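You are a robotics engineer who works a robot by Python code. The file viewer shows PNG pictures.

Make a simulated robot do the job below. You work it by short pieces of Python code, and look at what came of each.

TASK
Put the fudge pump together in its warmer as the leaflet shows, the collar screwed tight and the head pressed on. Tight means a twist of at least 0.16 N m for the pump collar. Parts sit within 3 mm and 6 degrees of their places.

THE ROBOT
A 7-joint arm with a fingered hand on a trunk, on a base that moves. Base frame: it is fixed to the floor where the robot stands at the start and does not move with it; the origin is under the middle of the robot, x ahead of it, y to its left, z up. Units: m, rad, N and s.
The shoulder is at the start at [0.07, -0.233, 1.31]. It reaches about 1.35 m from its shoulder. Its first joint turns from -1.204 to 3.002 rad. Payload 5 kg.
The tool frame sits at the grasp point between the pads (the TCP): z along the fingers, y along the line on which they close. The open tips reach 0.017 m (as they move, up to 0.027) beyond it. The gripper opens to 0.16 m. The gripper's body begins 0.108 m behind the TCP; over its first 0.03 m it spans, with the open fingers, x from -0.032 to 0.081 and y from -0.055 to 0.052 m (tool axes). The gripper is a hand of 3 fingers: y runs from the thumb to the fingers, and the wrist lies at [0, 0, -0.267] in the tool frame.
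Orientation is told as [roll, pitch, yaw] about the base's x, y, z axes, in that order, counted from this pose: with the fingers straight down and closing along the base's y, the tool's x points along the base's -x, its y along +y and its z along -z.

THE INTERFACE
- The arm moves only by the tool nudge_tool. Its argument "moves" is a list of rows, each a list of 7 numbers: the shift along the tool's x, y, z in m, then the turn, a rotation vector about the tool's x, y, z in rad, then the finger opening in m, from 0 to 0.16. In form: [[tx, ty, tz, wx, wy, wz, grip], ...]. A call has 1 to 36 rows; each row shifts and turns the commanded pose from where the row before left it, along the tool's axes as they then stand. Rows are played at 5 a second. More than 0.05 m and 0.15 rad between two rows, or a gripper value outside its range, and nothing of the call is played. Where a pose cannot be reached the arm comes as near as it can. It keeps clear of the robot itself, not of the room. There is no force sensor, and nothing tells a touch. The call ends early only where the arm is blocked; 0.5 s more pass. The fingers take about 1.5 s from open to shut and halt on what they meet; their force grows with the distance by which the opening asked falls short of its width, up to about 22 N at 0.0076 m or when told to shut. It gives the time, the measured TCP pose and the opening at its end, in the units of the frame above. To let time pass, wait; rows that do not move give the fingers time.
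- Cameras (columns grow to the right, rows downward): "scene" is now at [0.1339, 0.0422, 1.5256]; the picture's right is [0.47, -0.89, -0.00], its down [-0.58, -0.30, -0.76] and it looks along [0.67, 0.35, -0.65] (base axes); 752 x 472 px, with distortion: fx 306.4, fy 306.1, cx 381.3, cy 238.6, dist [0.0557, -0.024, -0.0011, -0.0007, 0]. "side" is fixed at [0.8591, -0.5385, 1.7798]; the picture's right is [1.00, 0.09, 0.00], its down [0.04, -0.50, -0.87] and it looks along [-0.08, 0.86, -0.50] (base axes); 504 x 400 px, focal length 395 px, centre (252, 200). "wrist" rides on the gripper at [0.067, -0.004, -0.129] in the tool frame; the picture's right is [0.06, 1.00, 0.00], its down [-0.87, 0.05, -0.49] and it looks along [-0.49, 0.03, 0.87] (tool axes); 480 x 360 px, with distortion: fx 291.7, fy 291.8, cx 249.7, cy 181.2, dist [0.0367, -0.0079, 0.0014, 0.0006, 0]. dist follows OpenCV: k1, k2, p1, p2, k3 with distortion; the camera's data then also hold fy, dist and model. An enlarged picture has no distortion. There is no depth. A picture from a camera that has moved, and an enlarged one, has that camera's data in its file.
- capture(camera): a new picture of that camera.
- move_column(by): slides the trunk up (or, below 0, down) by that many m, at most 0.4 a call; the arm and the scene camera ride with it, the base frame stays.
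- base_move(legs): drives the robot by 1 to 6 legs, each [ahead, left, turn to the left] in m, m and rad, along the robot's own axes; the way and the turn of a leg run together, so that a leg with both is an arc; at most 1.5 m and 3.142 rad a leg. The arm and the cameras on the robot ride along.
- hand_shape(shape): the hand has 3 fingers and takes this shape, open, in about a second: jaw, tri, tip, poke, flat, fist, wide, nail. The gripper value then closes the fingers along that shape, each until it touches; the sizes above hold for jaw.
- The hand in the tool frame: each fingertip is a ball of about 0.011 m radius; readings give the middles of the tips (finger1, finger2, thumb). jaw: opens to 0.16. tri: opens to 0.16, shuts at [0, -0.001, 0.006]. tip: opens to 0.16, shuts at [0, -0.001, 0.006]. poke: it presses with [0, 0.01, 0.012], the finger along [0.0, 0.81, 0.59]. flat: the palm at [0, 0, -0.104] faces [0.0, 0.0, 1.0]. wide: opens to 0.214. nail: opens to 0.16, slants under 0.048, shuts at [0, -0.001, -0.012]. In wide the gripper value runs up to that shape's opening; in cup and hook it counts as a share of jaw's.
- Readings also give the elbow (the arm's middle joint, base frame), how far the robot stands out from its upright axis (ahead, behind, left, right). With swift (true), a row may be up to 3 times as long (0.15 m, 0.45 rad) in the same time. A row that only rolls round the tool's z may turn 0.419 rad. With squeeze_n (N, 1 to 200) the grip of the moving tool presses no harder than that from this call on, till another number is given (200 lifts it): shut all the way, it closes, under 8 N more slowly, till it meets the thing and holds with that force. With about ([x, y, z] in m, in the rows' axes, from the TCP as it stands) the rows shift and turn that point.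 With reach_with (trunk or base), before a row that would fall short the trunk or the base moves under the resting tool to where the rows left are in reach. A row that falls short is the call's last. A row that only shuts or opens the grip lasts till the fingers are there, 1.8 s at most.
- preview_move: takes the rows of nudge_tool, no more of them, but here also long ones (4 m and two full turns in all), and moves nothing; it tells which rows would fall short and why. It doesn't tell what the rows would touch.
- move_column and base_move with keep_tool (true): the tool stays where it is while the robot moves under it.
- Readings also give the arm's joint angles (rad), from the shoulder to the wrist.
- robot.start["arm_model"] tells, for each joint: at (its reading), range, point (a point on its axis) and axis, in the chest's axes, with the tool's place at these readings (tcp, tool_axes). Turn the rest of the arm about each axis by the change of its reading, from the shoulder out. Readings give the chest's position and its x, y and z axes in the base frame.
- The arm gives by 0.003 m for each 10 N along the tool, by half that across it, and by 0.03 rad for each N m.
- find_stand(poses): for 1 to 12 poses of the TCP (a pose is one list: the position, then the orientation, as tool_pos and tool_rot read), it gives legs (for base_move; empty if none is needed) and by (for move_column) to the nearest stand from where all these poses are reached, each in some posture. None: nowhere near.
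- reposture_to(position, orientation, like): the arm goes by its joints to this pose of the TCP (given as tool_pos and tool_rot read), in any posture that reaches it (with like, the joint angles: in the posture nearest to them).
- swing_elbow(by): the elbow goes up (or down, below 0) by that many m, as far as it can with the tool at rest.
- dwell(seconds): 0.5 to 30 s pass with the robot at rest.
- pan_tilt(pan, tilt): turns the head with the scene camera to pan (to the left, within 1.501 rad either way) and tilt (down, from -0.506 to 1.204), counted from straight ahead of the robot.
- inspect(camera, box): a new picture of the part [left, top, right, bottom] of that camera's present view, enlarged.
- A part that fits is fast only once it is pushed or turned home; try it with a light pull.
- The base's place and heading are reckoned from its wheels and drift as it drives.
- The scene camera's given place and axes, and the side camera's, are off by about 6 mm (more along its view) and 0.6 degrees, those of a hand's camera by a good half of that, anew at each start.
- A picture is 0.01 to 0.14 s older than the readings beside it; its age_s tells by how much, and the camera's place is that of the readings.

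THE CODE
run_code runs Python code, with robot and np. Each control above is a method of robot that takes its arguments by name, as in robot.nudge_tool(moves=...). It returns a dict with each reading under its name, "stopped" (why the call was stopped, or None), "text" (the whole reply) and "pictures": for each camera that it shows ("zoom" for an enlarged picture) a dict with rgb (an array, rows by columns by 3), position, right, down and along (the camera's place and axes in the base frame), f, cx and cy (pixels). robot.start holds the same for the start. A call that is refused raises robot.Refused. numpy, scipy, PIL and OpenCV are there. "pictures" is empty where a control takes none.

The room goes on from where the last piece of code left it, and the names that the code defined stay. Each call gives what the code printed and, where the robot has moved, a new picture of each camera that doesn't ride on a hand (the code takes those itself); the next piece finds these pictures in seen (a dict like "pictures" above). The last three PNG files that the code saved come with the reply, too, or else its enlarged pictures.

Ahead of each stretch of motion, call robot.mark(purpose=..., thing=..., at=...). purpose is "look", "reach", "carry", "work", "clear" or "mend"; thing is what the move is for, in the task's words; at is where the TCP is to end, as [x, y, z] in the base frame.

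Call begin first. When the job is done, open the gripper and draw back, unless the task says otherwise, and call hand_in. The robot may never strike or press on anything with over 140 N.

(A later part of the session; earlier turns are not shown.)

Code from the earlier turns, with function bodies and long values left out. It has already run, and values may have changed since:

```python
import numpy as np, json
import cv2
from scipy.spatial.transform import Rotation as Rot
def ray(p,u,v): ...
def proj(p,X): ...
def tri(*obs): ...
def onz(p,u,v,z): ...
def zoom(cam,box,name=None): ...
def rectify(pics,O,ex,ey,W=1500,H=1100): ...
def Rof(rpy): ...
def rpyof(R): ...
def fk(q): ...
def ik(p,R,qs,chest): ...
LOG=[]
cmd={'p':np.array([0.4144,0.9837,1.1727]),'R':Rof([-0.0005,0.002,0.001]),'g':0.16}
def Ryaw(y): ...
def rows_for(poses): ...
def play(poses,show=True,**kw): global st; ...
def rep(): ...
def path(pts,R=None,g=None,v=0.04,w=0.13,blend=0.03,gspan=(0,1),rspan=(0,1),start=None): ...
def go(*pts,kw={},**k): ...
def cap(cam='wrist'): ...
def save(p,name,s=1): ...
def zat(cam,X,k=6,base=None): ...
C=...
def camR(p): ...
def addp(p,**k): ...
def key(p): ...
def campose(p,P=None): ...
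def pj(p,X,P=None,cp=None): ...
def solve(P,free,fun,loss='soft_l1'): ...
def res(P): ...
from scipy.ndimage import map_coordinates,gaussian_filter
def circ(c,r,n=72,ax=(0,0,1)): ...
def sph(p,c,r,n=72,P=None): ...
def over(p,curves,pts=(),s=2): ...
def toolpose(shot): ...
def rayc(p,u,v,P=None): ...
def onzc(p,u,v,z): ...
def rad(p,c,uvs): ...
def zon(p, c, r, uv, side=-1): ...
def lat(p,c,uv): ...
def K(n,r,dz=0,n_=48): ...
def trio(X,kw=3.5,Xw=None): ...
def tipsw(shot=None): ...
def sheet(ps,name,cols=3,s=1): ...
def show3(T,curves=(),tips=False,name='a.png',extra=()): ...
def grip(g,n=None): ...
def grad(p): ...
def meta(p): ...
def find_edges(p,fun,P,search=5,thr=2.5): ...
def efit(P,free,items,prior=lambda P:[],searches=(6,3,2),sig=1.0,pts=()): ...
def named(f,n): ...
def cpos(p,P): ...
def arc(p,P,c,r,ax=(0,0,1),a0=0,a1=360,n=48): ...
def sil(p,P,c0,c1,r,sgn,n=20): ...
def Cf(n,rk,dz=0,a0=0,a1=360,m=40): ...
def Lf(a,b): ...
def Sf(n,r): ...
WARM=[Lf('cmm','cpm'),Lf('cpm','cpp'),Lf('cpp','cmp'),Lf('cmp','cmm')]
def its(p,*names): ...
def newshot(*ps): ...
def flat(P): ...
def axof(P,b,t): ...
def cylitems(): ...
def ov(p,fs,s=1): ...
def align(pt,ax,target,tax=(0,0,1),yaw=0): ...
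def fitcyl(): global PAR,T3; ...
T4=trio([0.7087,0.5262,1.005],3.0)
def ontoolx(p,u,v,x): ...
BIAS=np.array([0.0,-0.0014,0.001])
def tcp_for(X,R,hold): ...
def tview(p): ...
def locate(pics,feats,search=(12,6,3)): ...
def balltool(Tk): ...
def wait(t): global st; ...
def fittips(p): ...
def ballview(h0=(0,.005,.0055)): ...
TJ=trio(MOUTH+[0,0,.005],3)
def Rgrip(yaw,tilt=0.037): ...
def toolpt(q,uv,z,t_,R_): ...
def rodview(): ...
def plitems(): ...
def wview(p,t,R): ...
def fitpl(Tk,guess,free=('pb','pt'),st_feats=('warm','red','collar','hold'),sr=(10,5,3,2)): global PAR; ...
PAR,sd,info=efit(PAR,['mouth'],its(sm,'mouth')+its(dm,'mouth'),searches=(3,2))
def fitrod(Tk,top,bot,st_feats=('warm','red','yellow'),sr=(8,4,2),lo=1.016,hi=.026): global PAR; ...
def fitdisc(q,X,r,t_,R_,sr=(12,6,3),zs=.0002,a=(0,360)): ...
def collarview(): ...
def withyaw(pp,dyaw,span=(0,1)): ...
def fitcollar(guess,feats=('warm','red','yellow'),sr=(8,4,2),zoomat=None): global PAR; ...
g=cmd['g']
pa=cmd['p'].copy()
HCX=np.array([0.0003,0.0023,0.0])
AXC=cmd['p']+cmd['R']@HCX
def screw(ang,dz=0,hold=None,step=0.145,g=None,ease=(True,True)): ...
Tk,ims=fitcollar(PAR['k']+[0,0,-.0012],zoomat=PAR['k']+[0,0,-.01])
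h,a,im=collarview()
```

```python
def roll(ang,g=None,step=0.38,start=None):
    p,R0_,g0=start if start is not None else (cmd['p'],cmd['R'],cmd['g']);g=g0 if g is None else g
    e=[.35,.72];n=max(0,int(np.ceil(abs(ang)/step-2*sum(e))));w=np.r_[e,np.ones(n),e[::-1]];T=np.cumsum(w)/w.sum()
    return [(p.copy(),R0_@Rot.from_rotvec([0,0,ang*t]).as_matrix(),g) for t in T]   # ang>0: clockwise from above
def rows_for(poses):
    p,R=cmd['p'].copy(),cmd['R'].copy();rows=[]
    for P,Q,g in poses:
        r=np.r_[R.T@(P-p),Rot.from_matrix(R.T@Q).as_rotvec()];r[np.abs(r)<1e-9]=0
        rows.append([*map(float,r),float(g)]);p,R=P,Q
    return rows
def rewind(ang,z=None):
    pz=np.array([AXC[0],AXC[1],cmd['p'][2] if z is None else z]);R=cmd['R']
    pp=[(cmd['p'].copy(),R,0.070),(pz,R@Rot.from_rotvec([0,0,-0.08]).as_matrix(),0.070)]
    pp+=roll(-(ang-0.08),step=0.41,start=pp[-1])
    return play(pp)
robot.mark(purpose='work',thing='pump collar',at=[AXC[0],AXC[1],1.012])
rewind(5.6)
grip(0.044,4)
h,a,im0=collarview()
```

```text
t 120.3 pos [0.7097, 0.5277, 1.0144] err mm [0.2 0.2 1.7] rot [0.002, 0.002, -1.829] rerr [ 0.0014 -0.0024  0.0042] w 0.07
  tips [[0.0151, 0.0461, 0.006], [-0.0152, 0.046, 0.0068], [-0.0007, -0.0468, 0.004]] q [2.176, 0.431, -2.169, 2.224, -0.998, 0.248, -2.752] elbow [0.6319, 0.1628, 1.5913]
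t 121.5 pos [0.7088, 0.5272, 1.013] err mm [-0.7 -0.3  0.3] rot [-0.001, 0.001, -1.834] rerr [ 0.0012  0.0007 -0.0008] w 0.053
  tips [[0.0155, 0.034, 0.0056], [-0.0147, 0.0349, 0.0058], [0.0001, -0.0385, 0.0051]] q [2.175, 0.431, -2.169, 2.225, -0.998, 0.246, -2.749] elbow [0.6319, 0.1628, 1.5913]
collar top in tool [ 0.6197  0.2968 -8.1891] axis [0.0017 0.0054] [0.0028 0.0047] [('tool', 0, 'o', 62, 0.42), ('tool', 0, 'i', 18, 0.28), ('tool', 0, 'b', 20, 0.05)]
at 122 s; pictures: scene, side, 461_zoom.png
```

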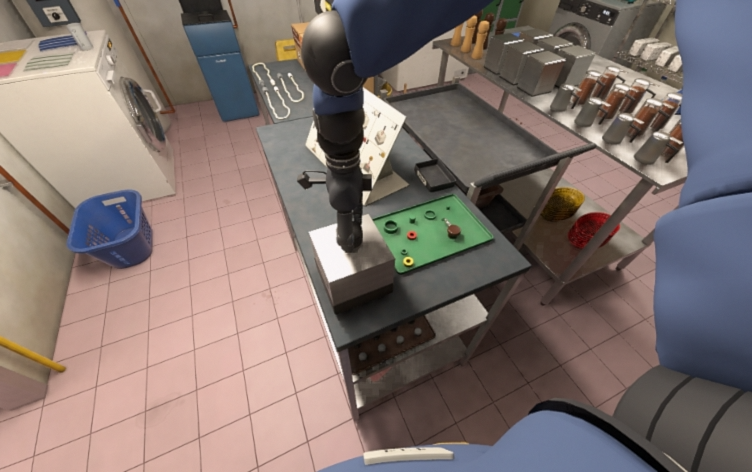

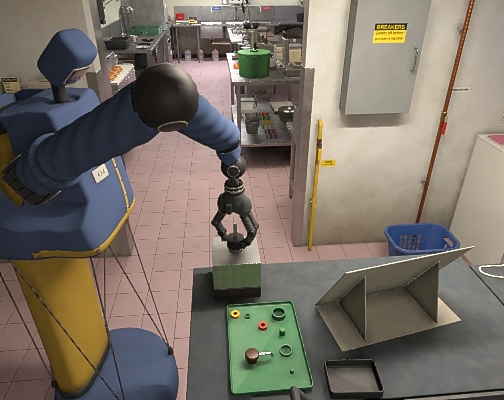

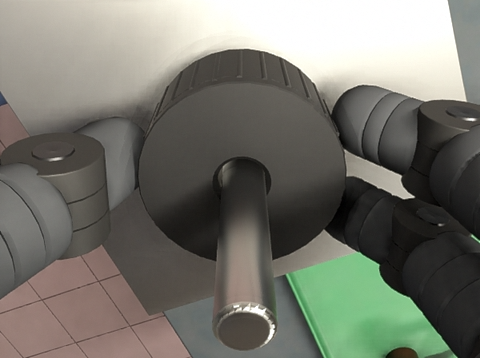

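```python
def stroke(ang,pre=0.001,step=0.3):
    p=cmd['p']+[0,0,-pre];first=(p,cmd['R']@Rot.from_rotvec([0,0,0.06]).as_matrix(),cmd['g'])
    return play([first]+roll(ang-0.06,step=step,start=first))
def ribs():
    return zat('wrist',(245,112),4.5)
def warmer_check(Tk):
    Q=dict(PAR);Q['wd']=np.zeros(3);c=PAR['neck']
    def mv(P,X): return (X-c)@Rot.from_rotvec([0,0,P['wd'][2]]).as_matrix().T+c+[P['wd'][0],P['wd'][1],0]
    fs=[named(lambda p,P,f=f:mv(P,f(p,P)),'w') for f in WARM]
    Q,sd,info=efit(Q,['wd'],[(Tk['d'],f) for f in fs],searches=(8,3));print('warmer shift mm, turn deg',Q['wd'][:2]*1e3,np.degrees(Q['wd'][2]))
r0=ribs()
stroke(5.6)
r1=ribs()
Tk,ims=fitcollar(PAR['k']+[0,0,-.0027],zoomat=PAR['k']+[0,0,-.025]);h,a,im=collarview();warmer_check(Tk)
sheet([over(r0,[],s=1.6),over(r1,[],s=1.6)]+[i[:700] for i in ims],'a.png',2)
```

```text
t 126.3 pos [0.7088, 0.5274, 1.0121] err mm [-0.7 -0.1  0.4] rot [0.002, 0.0, -1.153] rerr [ 0.0008 -0.0018 -0.003 ] w 0.0501
  tips [[0.0155, 0.034, 0.0056], [-0.0147, 0.0349, 0.0058], [-0.0008, -0.0381, 0.0052]] q [1.995, 0.511, -1.939, 2.218, -1.232, 0.195, 2.826] elbow [0.6595, 0.1267, 1.5066]
collar top [0.709  0.5261 1.0193] tilt [ 0.0022 -0.0021] [0.0037 0.0036] [(32, 0.36), (20, 0.27), (8, 0.23), (55, 0.33), (28, 0.27), (5, 0.3), (4, 1.1)]
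collar top in tool [ 0.2966  0.8767 -6.8293] axis [-0.0074  0.0069] [0.0028 0.0047] [('tool', 0, 'o', 62, 0.32), ('tool', 0, 'i', 18, 0.46), ('tool', 0, 'b', 20, 0.24)]
warmer shift mm, turn deg [-0.2811 -0.1018] -0.3215772015391482
at 126 s; pictures: scene, side, a.png
```

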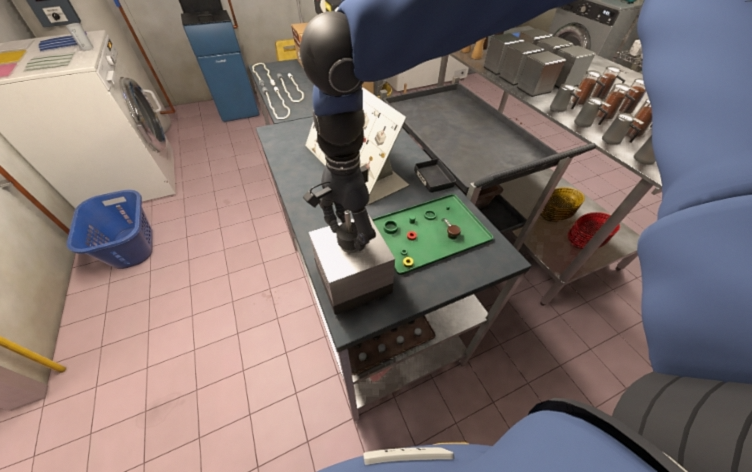

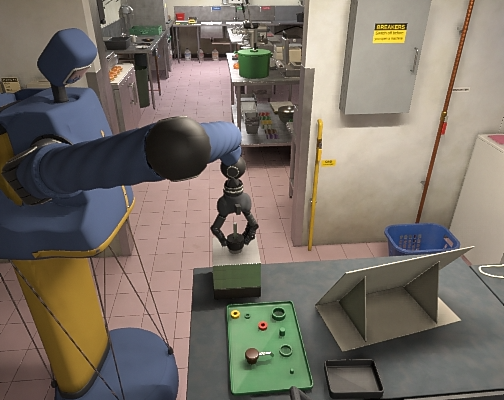

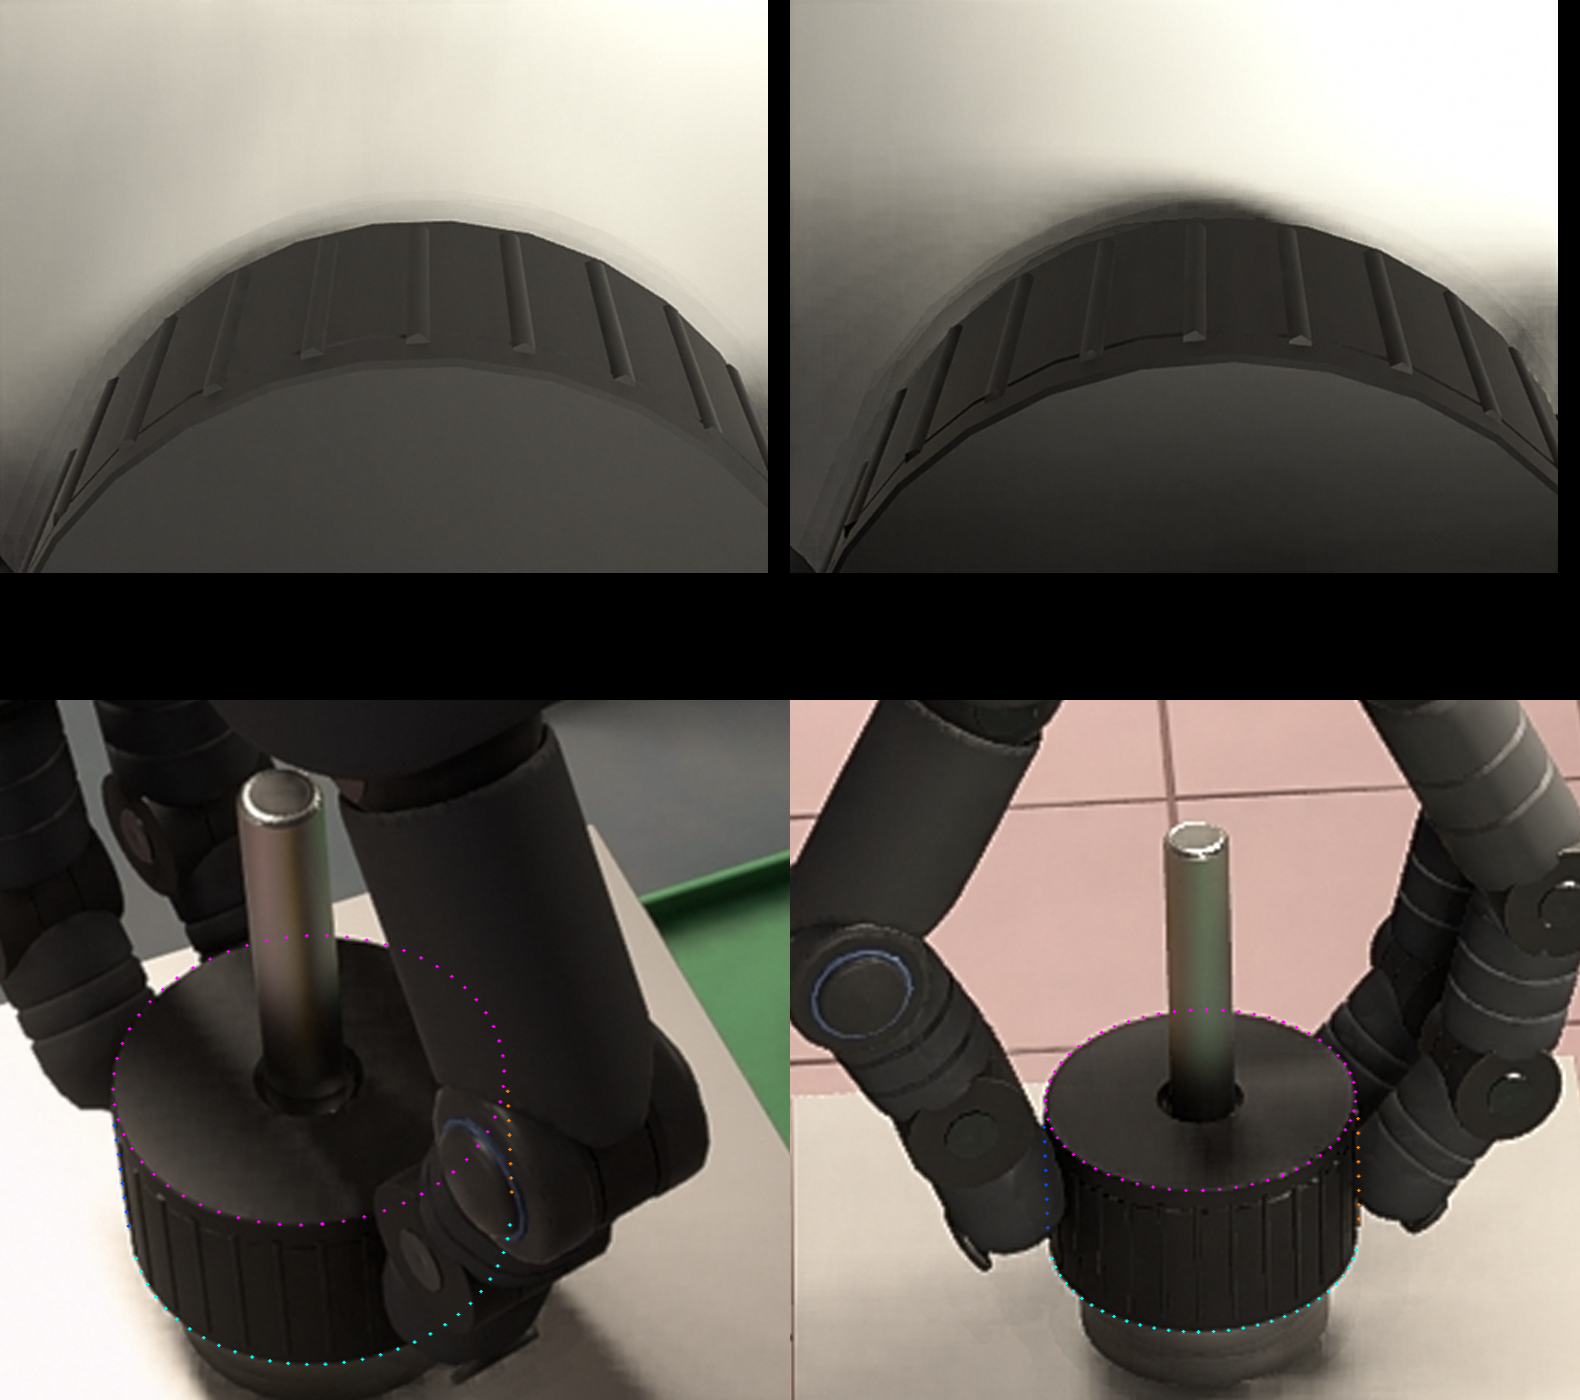

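```python
warmer_check({'d':C['neck']});warmer_check({'d':T4['d']});warmer_check({'d':TJ['d']})
robot.mark(purpose='work',thing='pump collar',at=[AXC[0],AXC[1],1.009])
rewind(5.6,z=1.0105)
grip(0.044,4)
r0=ribs()
stroke(5.6)
r1=ribs()
Tk,ims=fitcollar(PAR['k']+[0,0,-.002],zoomat=PAR['k']+[0,0,-.025]);h,a,im=collarview();warmer_check(Tk)
sheet([over(r0,[],s=1.6),over(r1,[],s=1.6)]+[i[:700] for i in ims],'a.png',2)
```

```text
warmer shift mm, turn deg [-0.0934  0.1971] -0.12928234515962833
warmer shift mm, turn deg [-0.2643  0.0589] -0.19032823442605237
warmer shift mm, turn deg [-0.3413  0.0812] -0.25387152738563473
t 131.3 pos [0.7091, 0.5271, 1.0118] err mm [-0.4 -0.4  1.3] rot [0.0, -0.001, -1.832] rerr [-0.001   0.0003  0.0012] w 0.0699
  tips [[0.0144, 0.0449, 0.006], [-0.015, 0.0463, 0.0061], [0.0007, -0.0473, 0.0053]] q [2.201, 0.41, -2.211, 2.225, -0.956, 0.251, -2.745] elbow [0.631, 0.1751, 1.604]
t 132.3 pos [0.7087, 0.5271, 1.0115] err mm [-0.8 -0.4  1. ] rot [-0.001, -0.001, -1.836] rerr [-0.0007  0.0012 -0.0028] w 0.0522
  tips [[0.0147, 0.0356, 0.0062], [-0.0149, 0.0351, 0.0058], [0.0002, -0.0376, 0.0053]] q [2.201, 0.41, -2.21, 2.225, -0.956, 0.251, -2.738] elbow [0.631, 0.1751, 1.604]
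t 137.1 pos [0.7089, 0.5269, 1.0098] err mm [-0.6 -0.6  0.3] rot [0.003, 0.004, -1.151] rerr [ 0.0049 -0.0011 -0.001 ] w 0.0518
  tips [[0.0147, 0.0356, 0.0062], [-0.0149, 0.0351, 0.0058], [0.0002, -0.0376, 0.0053]] q [1.991, 0.515, -1.943, 2.217, -1.229, 0.195, 2.822] elbow [0.6583, 0.1237, 1.5043]
collar top [0.709  0.5262 1.0166] tilt [0.0064 0.0011] [0.0038 0.0036] [(29, 0.33), (17, 0.41), (8, 0.53), (55, 0.33), (30, 0.35), (5, 0.17)]
collar top in tool [ 0.6459  0.8702 -5.8376] axis [-0.0023  0.0051] [0.0028 0.0047] [('tool', 0, 'o', 63, 0.24), ('tool', 0, 'i', 18, 0.36), ('tool', 0, 'b', 19, 0.28)]
warmer shift mm, turn deg [-0.2809 -0.1118] -0.39415487338178185
at 137 s; pictures: scene, side, a.png
```

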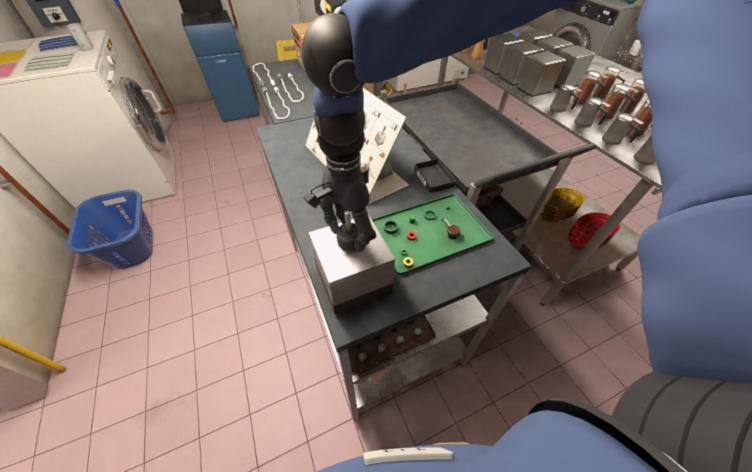

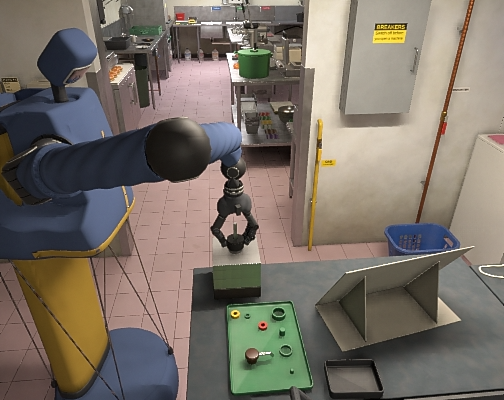

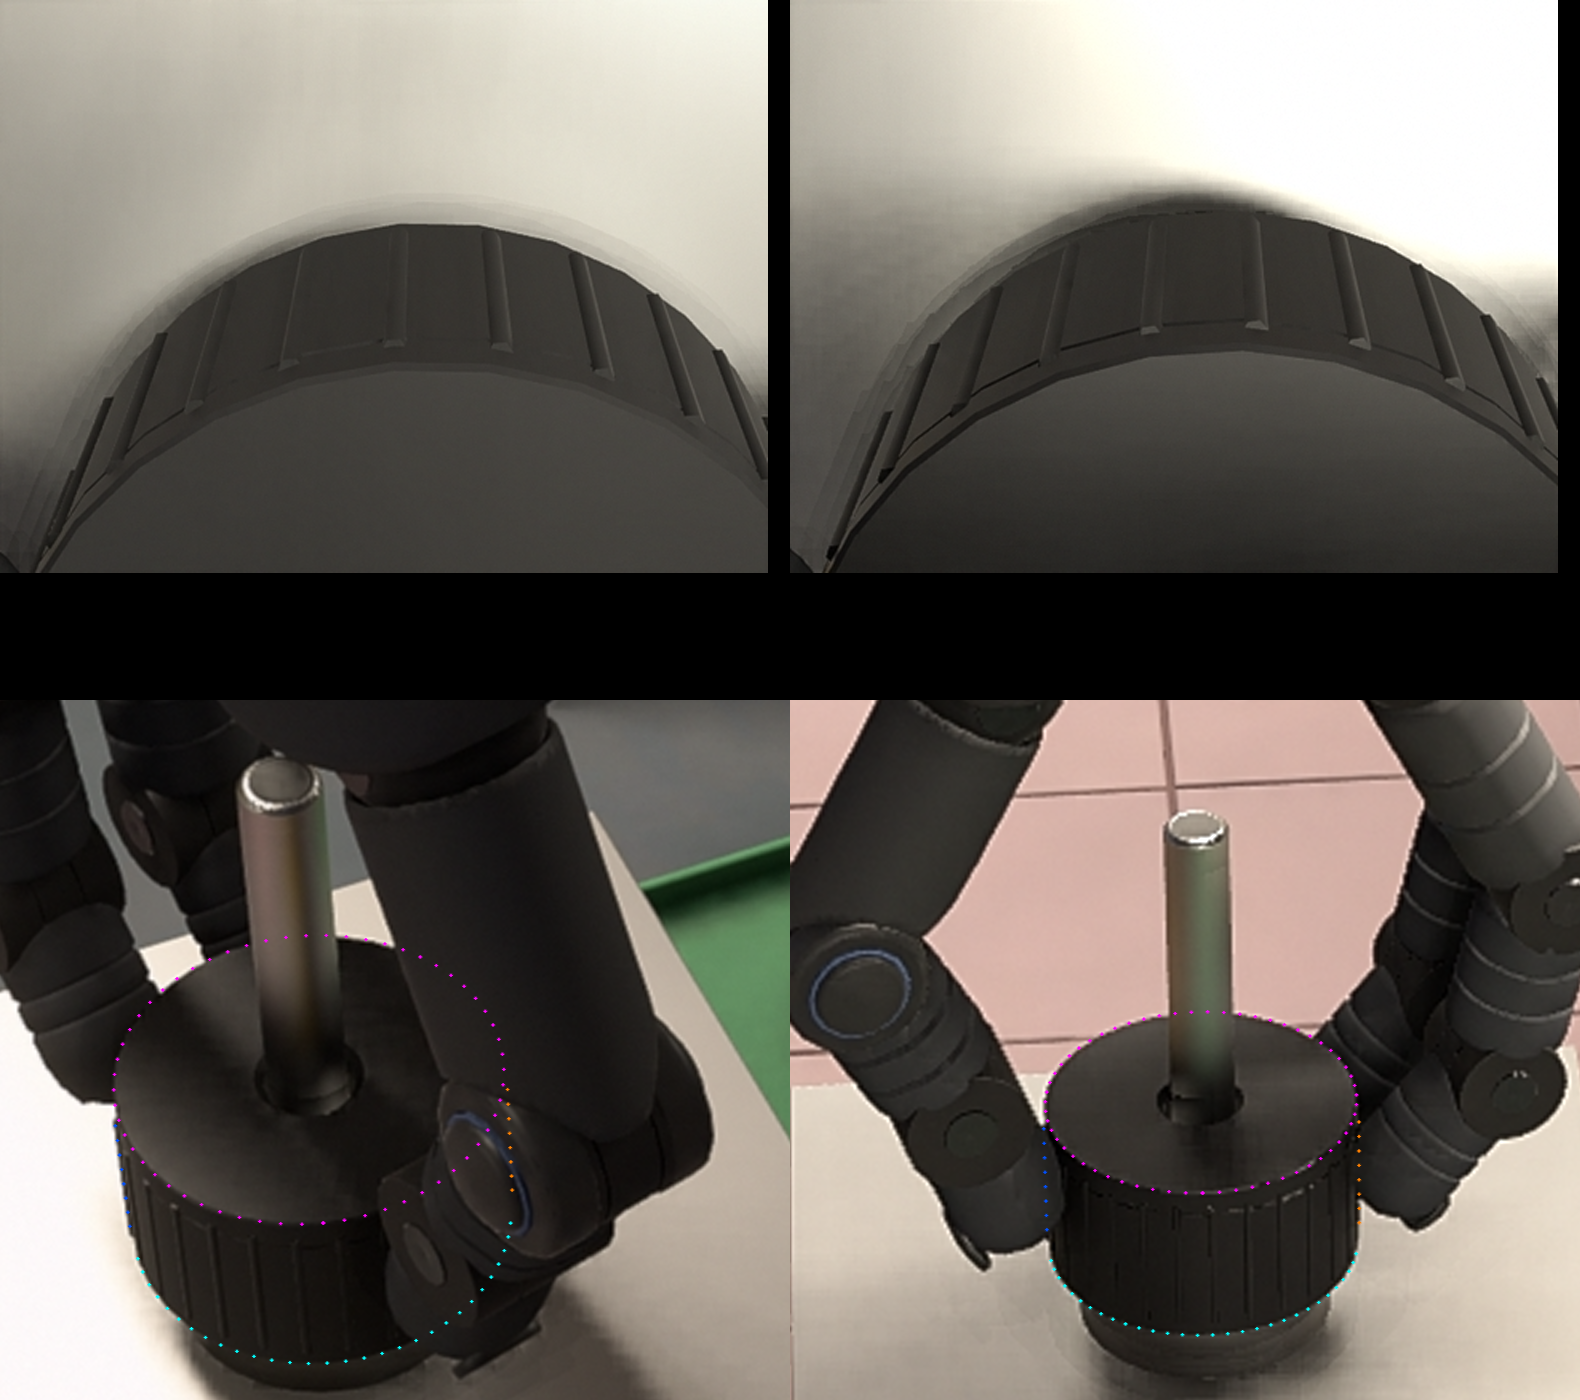

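```python
robot.mark(purpose='work',thing='pump collar',at=[AXC[0],AXC[1],1.0075])
rewind(5.6,z=1.0082)
grip(0.044,4)
r0=ribs()
stroke(3.0,pre=0.0007,step=0.25)
r1=ribs()
Tk,ims=fitcollar(PAR['k']+[0,0,-.001],zoomat=PAR['k']+[0,0,-.025]);h,a,im=collarview();warmer_check(Tk)
sheet([over(r0,[],s=1.6),over(r1,[],s=1.6)]+[i[:700] for i in ims],'a.png',2)
```

```text
t 142.1 pos [0.7101, 0.5271, 1.0108] err mm [ 0.6 -0.4  2.6] rot [-0.001, -0.001, -1.828] rerr [-0.0007  0.0012  0.0052] w 0.0697
  tips [[0.0148, 0.0452, 0.0054], [-0.015, 0.044, 0.0058], [0.0, -0.0468, 0.0053]] q [2.194, 0.412, -2.208, 2.224, -0.96, 0.248, -2.749] elbow [0.6352, 0.1712, 1.6001]
t 143.2 pos [0.7099, 0.5278, 1.0095] err mm [0.4 0.3 1.3] rot [-0.004, -0.002, -1.836] rerr [-0.0009  0.0044 -0.0028] w 0.053
  tips [[0.0146, 0.0345, 0.0062], [-0.0158, 0.0349, 0.0057], [0.0001, -0.0389, 0.0049]] q [2.192, 0.412, -2.208, 2.224, -0.96, 0.248, -2.742] elbow [0.6329, 0.1697, 1.5992]
t 146.6 pos [0.709, 0.5275, 1.0086] err mm [-0.5  0.   1.1] rot [0.001, -0.004, 1.447] rerr [ 0.0041  0.0005 -0.003 ] w 0.0505
  tips [[0.0146, 0.0345, 0.0062], [-0.0158, 0.0349, 0.0057], [0.0001, -0.0389, 0.0049]] q [2.075, 0.482, -2.051, 2.222, -1.121, 0.211, 0.237] elbow [0.6511, 0.1396, 1.5425]
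collar top [0.7088 0.5269 1.0151] tilt [0.0028 0.0013] [0.0049 0.0051] [(9, 1.41), (3, 1.04), (50, 0.41), (30, 0.19), (5, 0.48), (5, 1.03)]
collar top in tool [ 0.1535  0.5246 -6.5354] axis [-0.0114  0.0105] [0.0031 0.005 ] [('tool', 0, 'o', 64, 0.5), ('tool', 0, 'i', 16, 0.24), ('tool', 0, 'b', 18, 0.58)]
warmer shift mm, turn deg [-0.3616 -0.1174] -0.34491449828831644
at 147 s; pictures: scene, side, a.png
```

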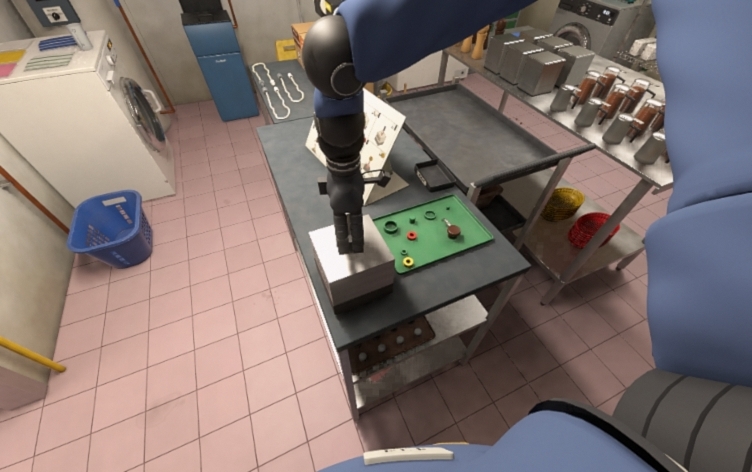

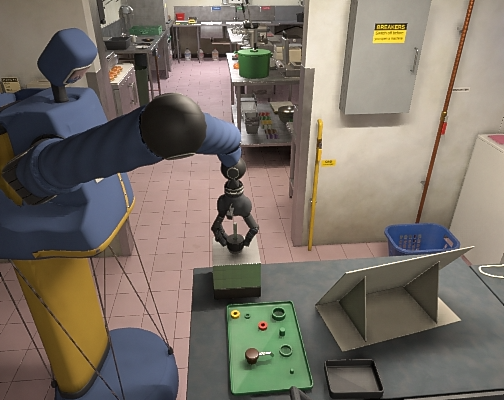

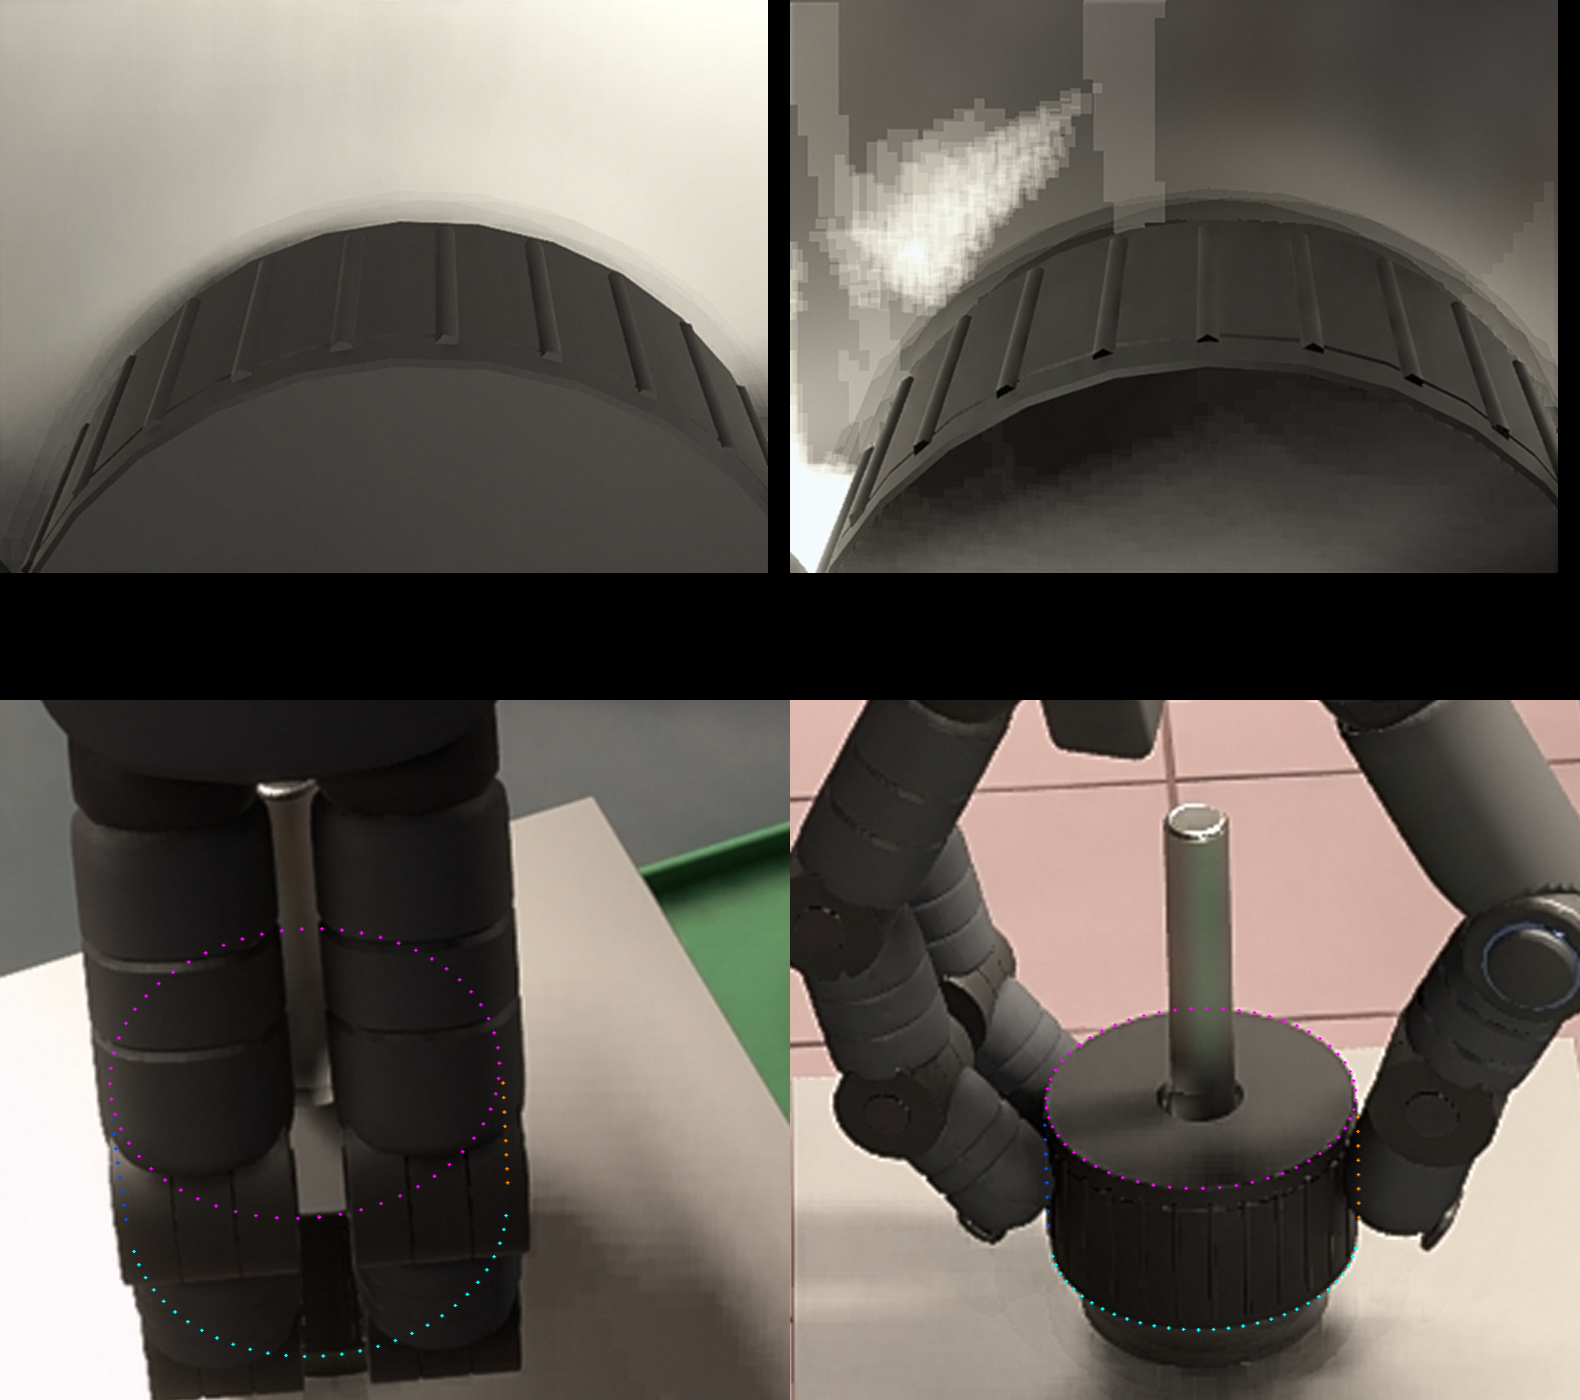

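```python
def collarz():
    zs=[]
    for dx in (0,0.004,-0.004):
        d=zat('side',[0.709+dx,0.5262,0.992+dx],6);Q=dict(PAR);Q['k']=np.array([.709,.5262,PAR['k'][2]])
        fs=[named(lambda p,P:arc(p,P,np.r_[P['k'][0],.5262,P['k'][2]],.0287,a0=a0,a1=a1,n=30),'o') for a0,a1 in [(-60,60)]]+[named(lambda p,P:arc(p,P,np.r_[P['k'][0],.5262,P['k'][2]-.032],.0288,a0=-60,a1=60,n=40),'b'),named(lambda p,P:arc(p,P,np.r_[P['k'][0],.5262,P['k'][2]],.0287,a0=120,a1=240,n=30),'t')]
        Q,sd,info=efit(Q,['k'],[(d,f) for f in fs],prior=lambda P:[(P['k'][1:2]-.5262)/.0001],searches=(4,2));zs.append(Q['k'][2])
    print('collar top z',np.round(zs,5),round(np.mean(zs),5));return d
d0=collarz()
```

```text
collar top z [1.0156 1.0156 1.0156] 1.01562
at 147 s; pictures: 504_zoom.png, 506_zoom.png, 508_zoom.png
```

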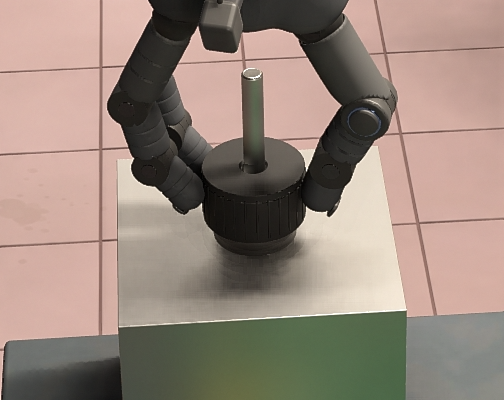

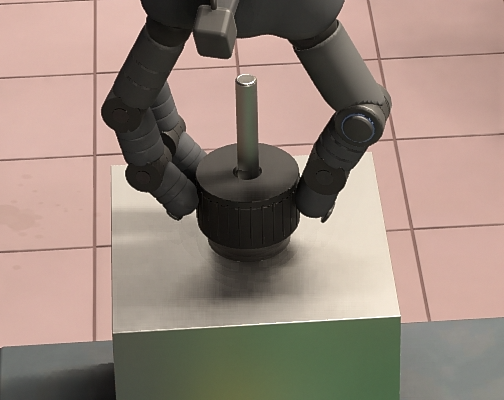

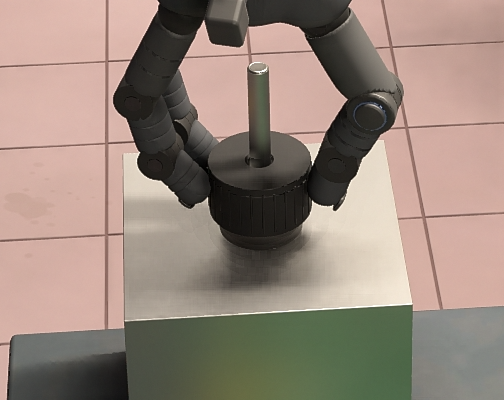

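```python
def ribprofile(p,c,ax,e1,span=45):
    e2=np.cross(ax,e1);t=np.radians(np.arange(-span,span,0.1));d=np.linspace(.008,.026,19)
    X=c+.0292*(np.cos(t)[None,:,None]*e1+np.sin(t)[None,:,None]*e2)-d[:,None,None]*ax
    uv=pj(p,X);im=map_coordinates(np.log(p['rgb'].mean(2)+4),[uv[...,1],uv[...,0]],order=1)
    pr=np.abs(np.gradient(gaussian_filter(im.mean(0),2)));w=np.hanning(len(t));pr=pr-np.average(pr,weights=w)
    z=(pr*w*np.exp(1j*24*t)).sum();return np.degrees(np.angle(z))/24,im
def ribstate():
    w=ribs();h,a,_=collarview();q=tview(w)
    ph,im=ribprofile(q,h,np.array([0,0,-1.]),np.array([1.,0,0]))
    d=zat('side',[0.709,0.5262,0.992],6);c=np.array([.709,.5262,PAR['k'][2]]);e=campose(d)[0]-c;e[2]=0;e/=np.linalg.norm(e)
    ph2,im2=ribprofile(d,c,np.array([0,0,1.]),e,40)
    print('rib phase: in hand %.1f deg, in room %.1f deg (period 15; + is anticlockwise)'%(ph,ph2))
    f=lambda m:cv2.resize(np.clip((m-m.mean())*250+128,0,255).astype(np.uint8),(800,60))[...,None].repeat(3,2)
    return {'w':w,'d':d,'ph':ph,'ph2':ph2,'im':f(im),'im2':f(im2)}
PAR['k']=np.array([.709,.5262,1.0156])
RS=[ribstate()]
grip(0.044,12)
RS.append(ribstate())
def tighten(a=0.2):
    play([(cmd['p'].copy(),cmd['R']@Rot.from_rotvec([0,0,a*f]).as_matrix(),cmd['g']) for f in (.2,.5,.8,1)])
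    RS.append(ribstate());warmer_check(RS[-1])
    sheet([x for r in RS for x in (r['im'],r['im2'])],'a.png',2)
tighten()
```

```text
collar top in tool [ 0.1328  0.5103 -6.497 ] axis [-0.009   0.0074] [0.0031 0.005 ] [('tool', 0, 'o', 63, 0.51), ('tool', 0, 'i', 16, 0.3), ('tool', 0, 'b', 17, 0.47)]
rib phase: in hand 4.9 deg, in room 1.3 deg (period 15; + is anticlockwise)
t 147.2 pos [0.7093, 0.5272, 1.0084] err mm [-0.2 -0.3  0.9] rot [0.003, -0.004, 1.449] rerr [ 0.0043  0.0025 -0.001 ] w 0.05
  tips [[0.015, 0.0338, 0.0061], [-0.0155, 0.0346, 0.0057], [0.0002, -0.0383, 0.0046]] q [2.075, 0.482, -2.053, 2.22, -1.121, 0.213, 0.234] elbow [0.6511, 0.1396, 1.5425]
collar top in tool [-0.0731  0.8157 -6.6738] axis [-0.0084  0.0074] [0.0031 0.0049] [('tool', 0, 'o', 63, 0.48), ('tool', 0, 'i', 16, 0.23), ('tool', 0, 'b', 16, 0.26)]
rib phase: in hand 5.3 deg, in room 1.3 deg (period 15; + is anticlockwise)
t 148.3 pos [0.7087, 0.5267, 1.0075] err mm [-0.8 -0.8  0. ] rot [0.001, -0.001, 1.264] rerr [0.0013 0.0006 0.014 ] w 0.0498
  tips [[0.015, 0.0338, 0.0061], [-0.0155, 0.0346, 0.0057], [-0.0003, -0.037, 0.005]] q [2.068, 0.48, -2.044, 2.22, -1.131, 0.211, 0.421] elbow [0.6521, 0.1374, 1.5398]
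collar top in tool [-0.0388  0.6306 -6.9471] axis [-0.0082 -0.0002] [0.003  0.0048] [('tool', 0, 'o', 64, 0.32), ('tool', 0, 'i', 14, 0.43), ('tool', 0, 'b', 18, 0.34)]
rib phase: in hand 0.8 deg, in room -1.7 deg (period 15; + is anticlockwise)
warmer shift mm, turn deg [-0.4651 -0.1728] -0.28942081124580804
at 148 s; pictures: scene, side, a.png
```

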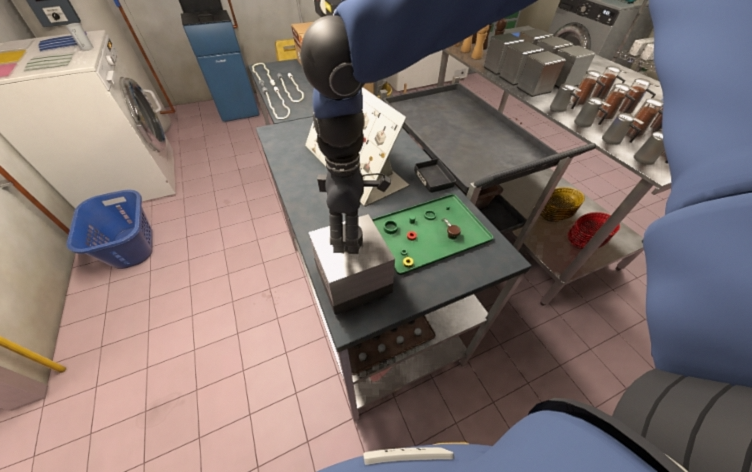

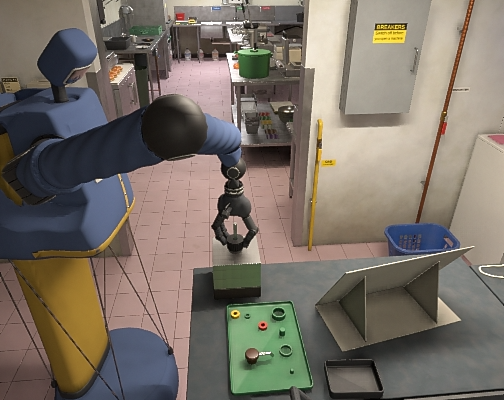

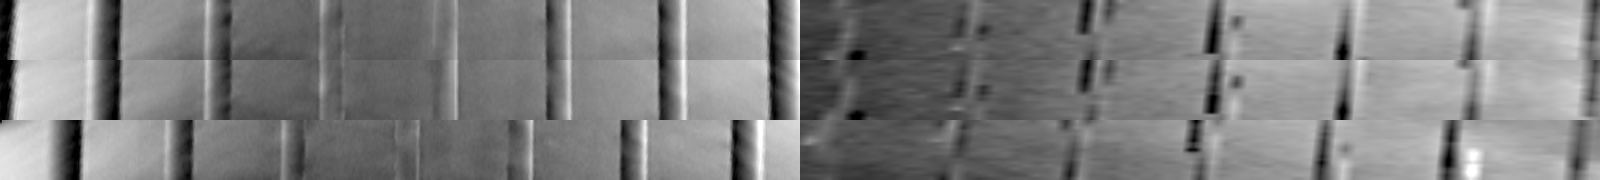

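```python
def edgeshots(): 
    w=cap();return w,[zat('wrist',uv,4,w) for uv in UV]
w=cap();save(w,'w.png',1.6)
def toolyaw(pics):
    tp,tR=toolpose(len(LOG));Q=dict(PAR);Q['t']=cmd['p']+BIAS;Q['w']=np.zeros(3);it=[];R=cmd['R']
    def tool(P,X): return (np.asarray(X)-P['t'])@(Rot.from_rotvec(P['w']).as_matrix()@R)
    for p in pics:
        q=tview(p)
        for a,b in [('cmm','cpm'),('cpm','cpp'),('cpp','cmp'),('cmp','cmm')]:
            it.append((q,named(lambda p,P,a=a,b=b:tool(P,P[a]+np.linspace(.02,.98,80)[:,None]*(P[b]-P[a])),a+b)))
    Q,sd,info=efit(Q,['t','w'],it,prior=lambda P:[P['w'][:2]/.002,(P['t']-cmd['p']-BIAS)/.0007],searches=(10,5,2.5));print('yaw minus command',Q['w'][2],'+-',sd['w'][2],Q['w'],[i[2:] for i in info])
    return Q['w'][2]
def wide(): return [zat('wrist',(240,180),1.02),zat('wrist',(150,300),3),zat('wrist',(330,300),3),zat('wrist',(400,70),3),zat('wrist',(80,70),3)]
pa_=wide();ya=toolyaw(pa_)
robot.mark(purpose='clear',thing='pump collar',at=cmd['p'].tolist())
grip(0.068)
pb_=wide();yb=toolyaw(pb_)
print('spring-back',ya-yb,'-> N m',(ya-yb)/0.03)
RS.append(ribstate());d0=collarz()
sheet([x for r in RS for x in (r['im'],r['im2'])],'a.png',2)
sheet([pa_[0],pb_[0],pa_[1],pb_[1]],'b.png',2,s=1.5)
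```

```text
yaw minus command 0.014015376876746219 +- 0.0006836505098370186 [ 0.0048 -0.0018  0.014 ] [('cmmcpm', 40, 0.16), ('cpmcpp', 53, 0.22), ('cppcmp', 39, 0.7), ('cmpcmm', 35, 0.25), ('cpmcpp', 14, 0.4), ('cppcmp', 11, 0.27), ('cppcmp', 4, 0.15), ('cmpcmm', 35, 0.23), ('cmmcpm', 32, 0.18), ('cpmcpp', 15, 0.1)]
t 149.4 pos [0.7088, 0.5274, 1.008] err mm [-0.7 -0.1  0.5] rot [0.001, 0.001, 1.251] rerr [-0.0006  0.0013  0.001 ] w 0.0675
  tips [[0.0152, 0.0445, 0.0055], [-0.0159, 0.0438, 0.0059], [0.0002, -0.0466, 0.0052]] q [2.068, 0.48, -2.044, 2.22, -1.131, 0.211, 0.433] elbow [0.6521, 0.1374, 1.5398]
yaw minus command 0.0009636481224506257 +- 0.0006920600436583396 [0.0048 0.0005 0.001 ] [('cmmcpm', 41, 0.14), ('cpmcpp', 53, 0.25), ('cppcmp', 38, 0.71), ('cmpcmm', 35, 0.27), ('cpmcpp', 15, 0.48), ('cppcmp', 11, 0.17), ('cppcmp', 5, 0.19), ('cmpcmm', 34, 0.41), ('cmmcpm', 33, 0.16), ('cpmcpp', 15, 0.19)]
spring-back 0.013051728754295593 -> N m 0.43505762514318647
collar top in tool [ 0.1931  0.0169 -7.3516] axis [-0.0079  0.0067] [0.0033 0.0052] [('tool', 0, 'o', 65, 0.57), ('tool', 0, 'i', 16, 0.26), ('tool', 0, 'b', 13, 0.52)]
rib phase: in hand 1.0 deg, in room -1.0 deg (period 15; + is anticlockwise)
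collar top z [1.0155 1.0155 1.0155] 1.01552
at 149 s; pictures: scene, side, w.png, a.png, b.png
```

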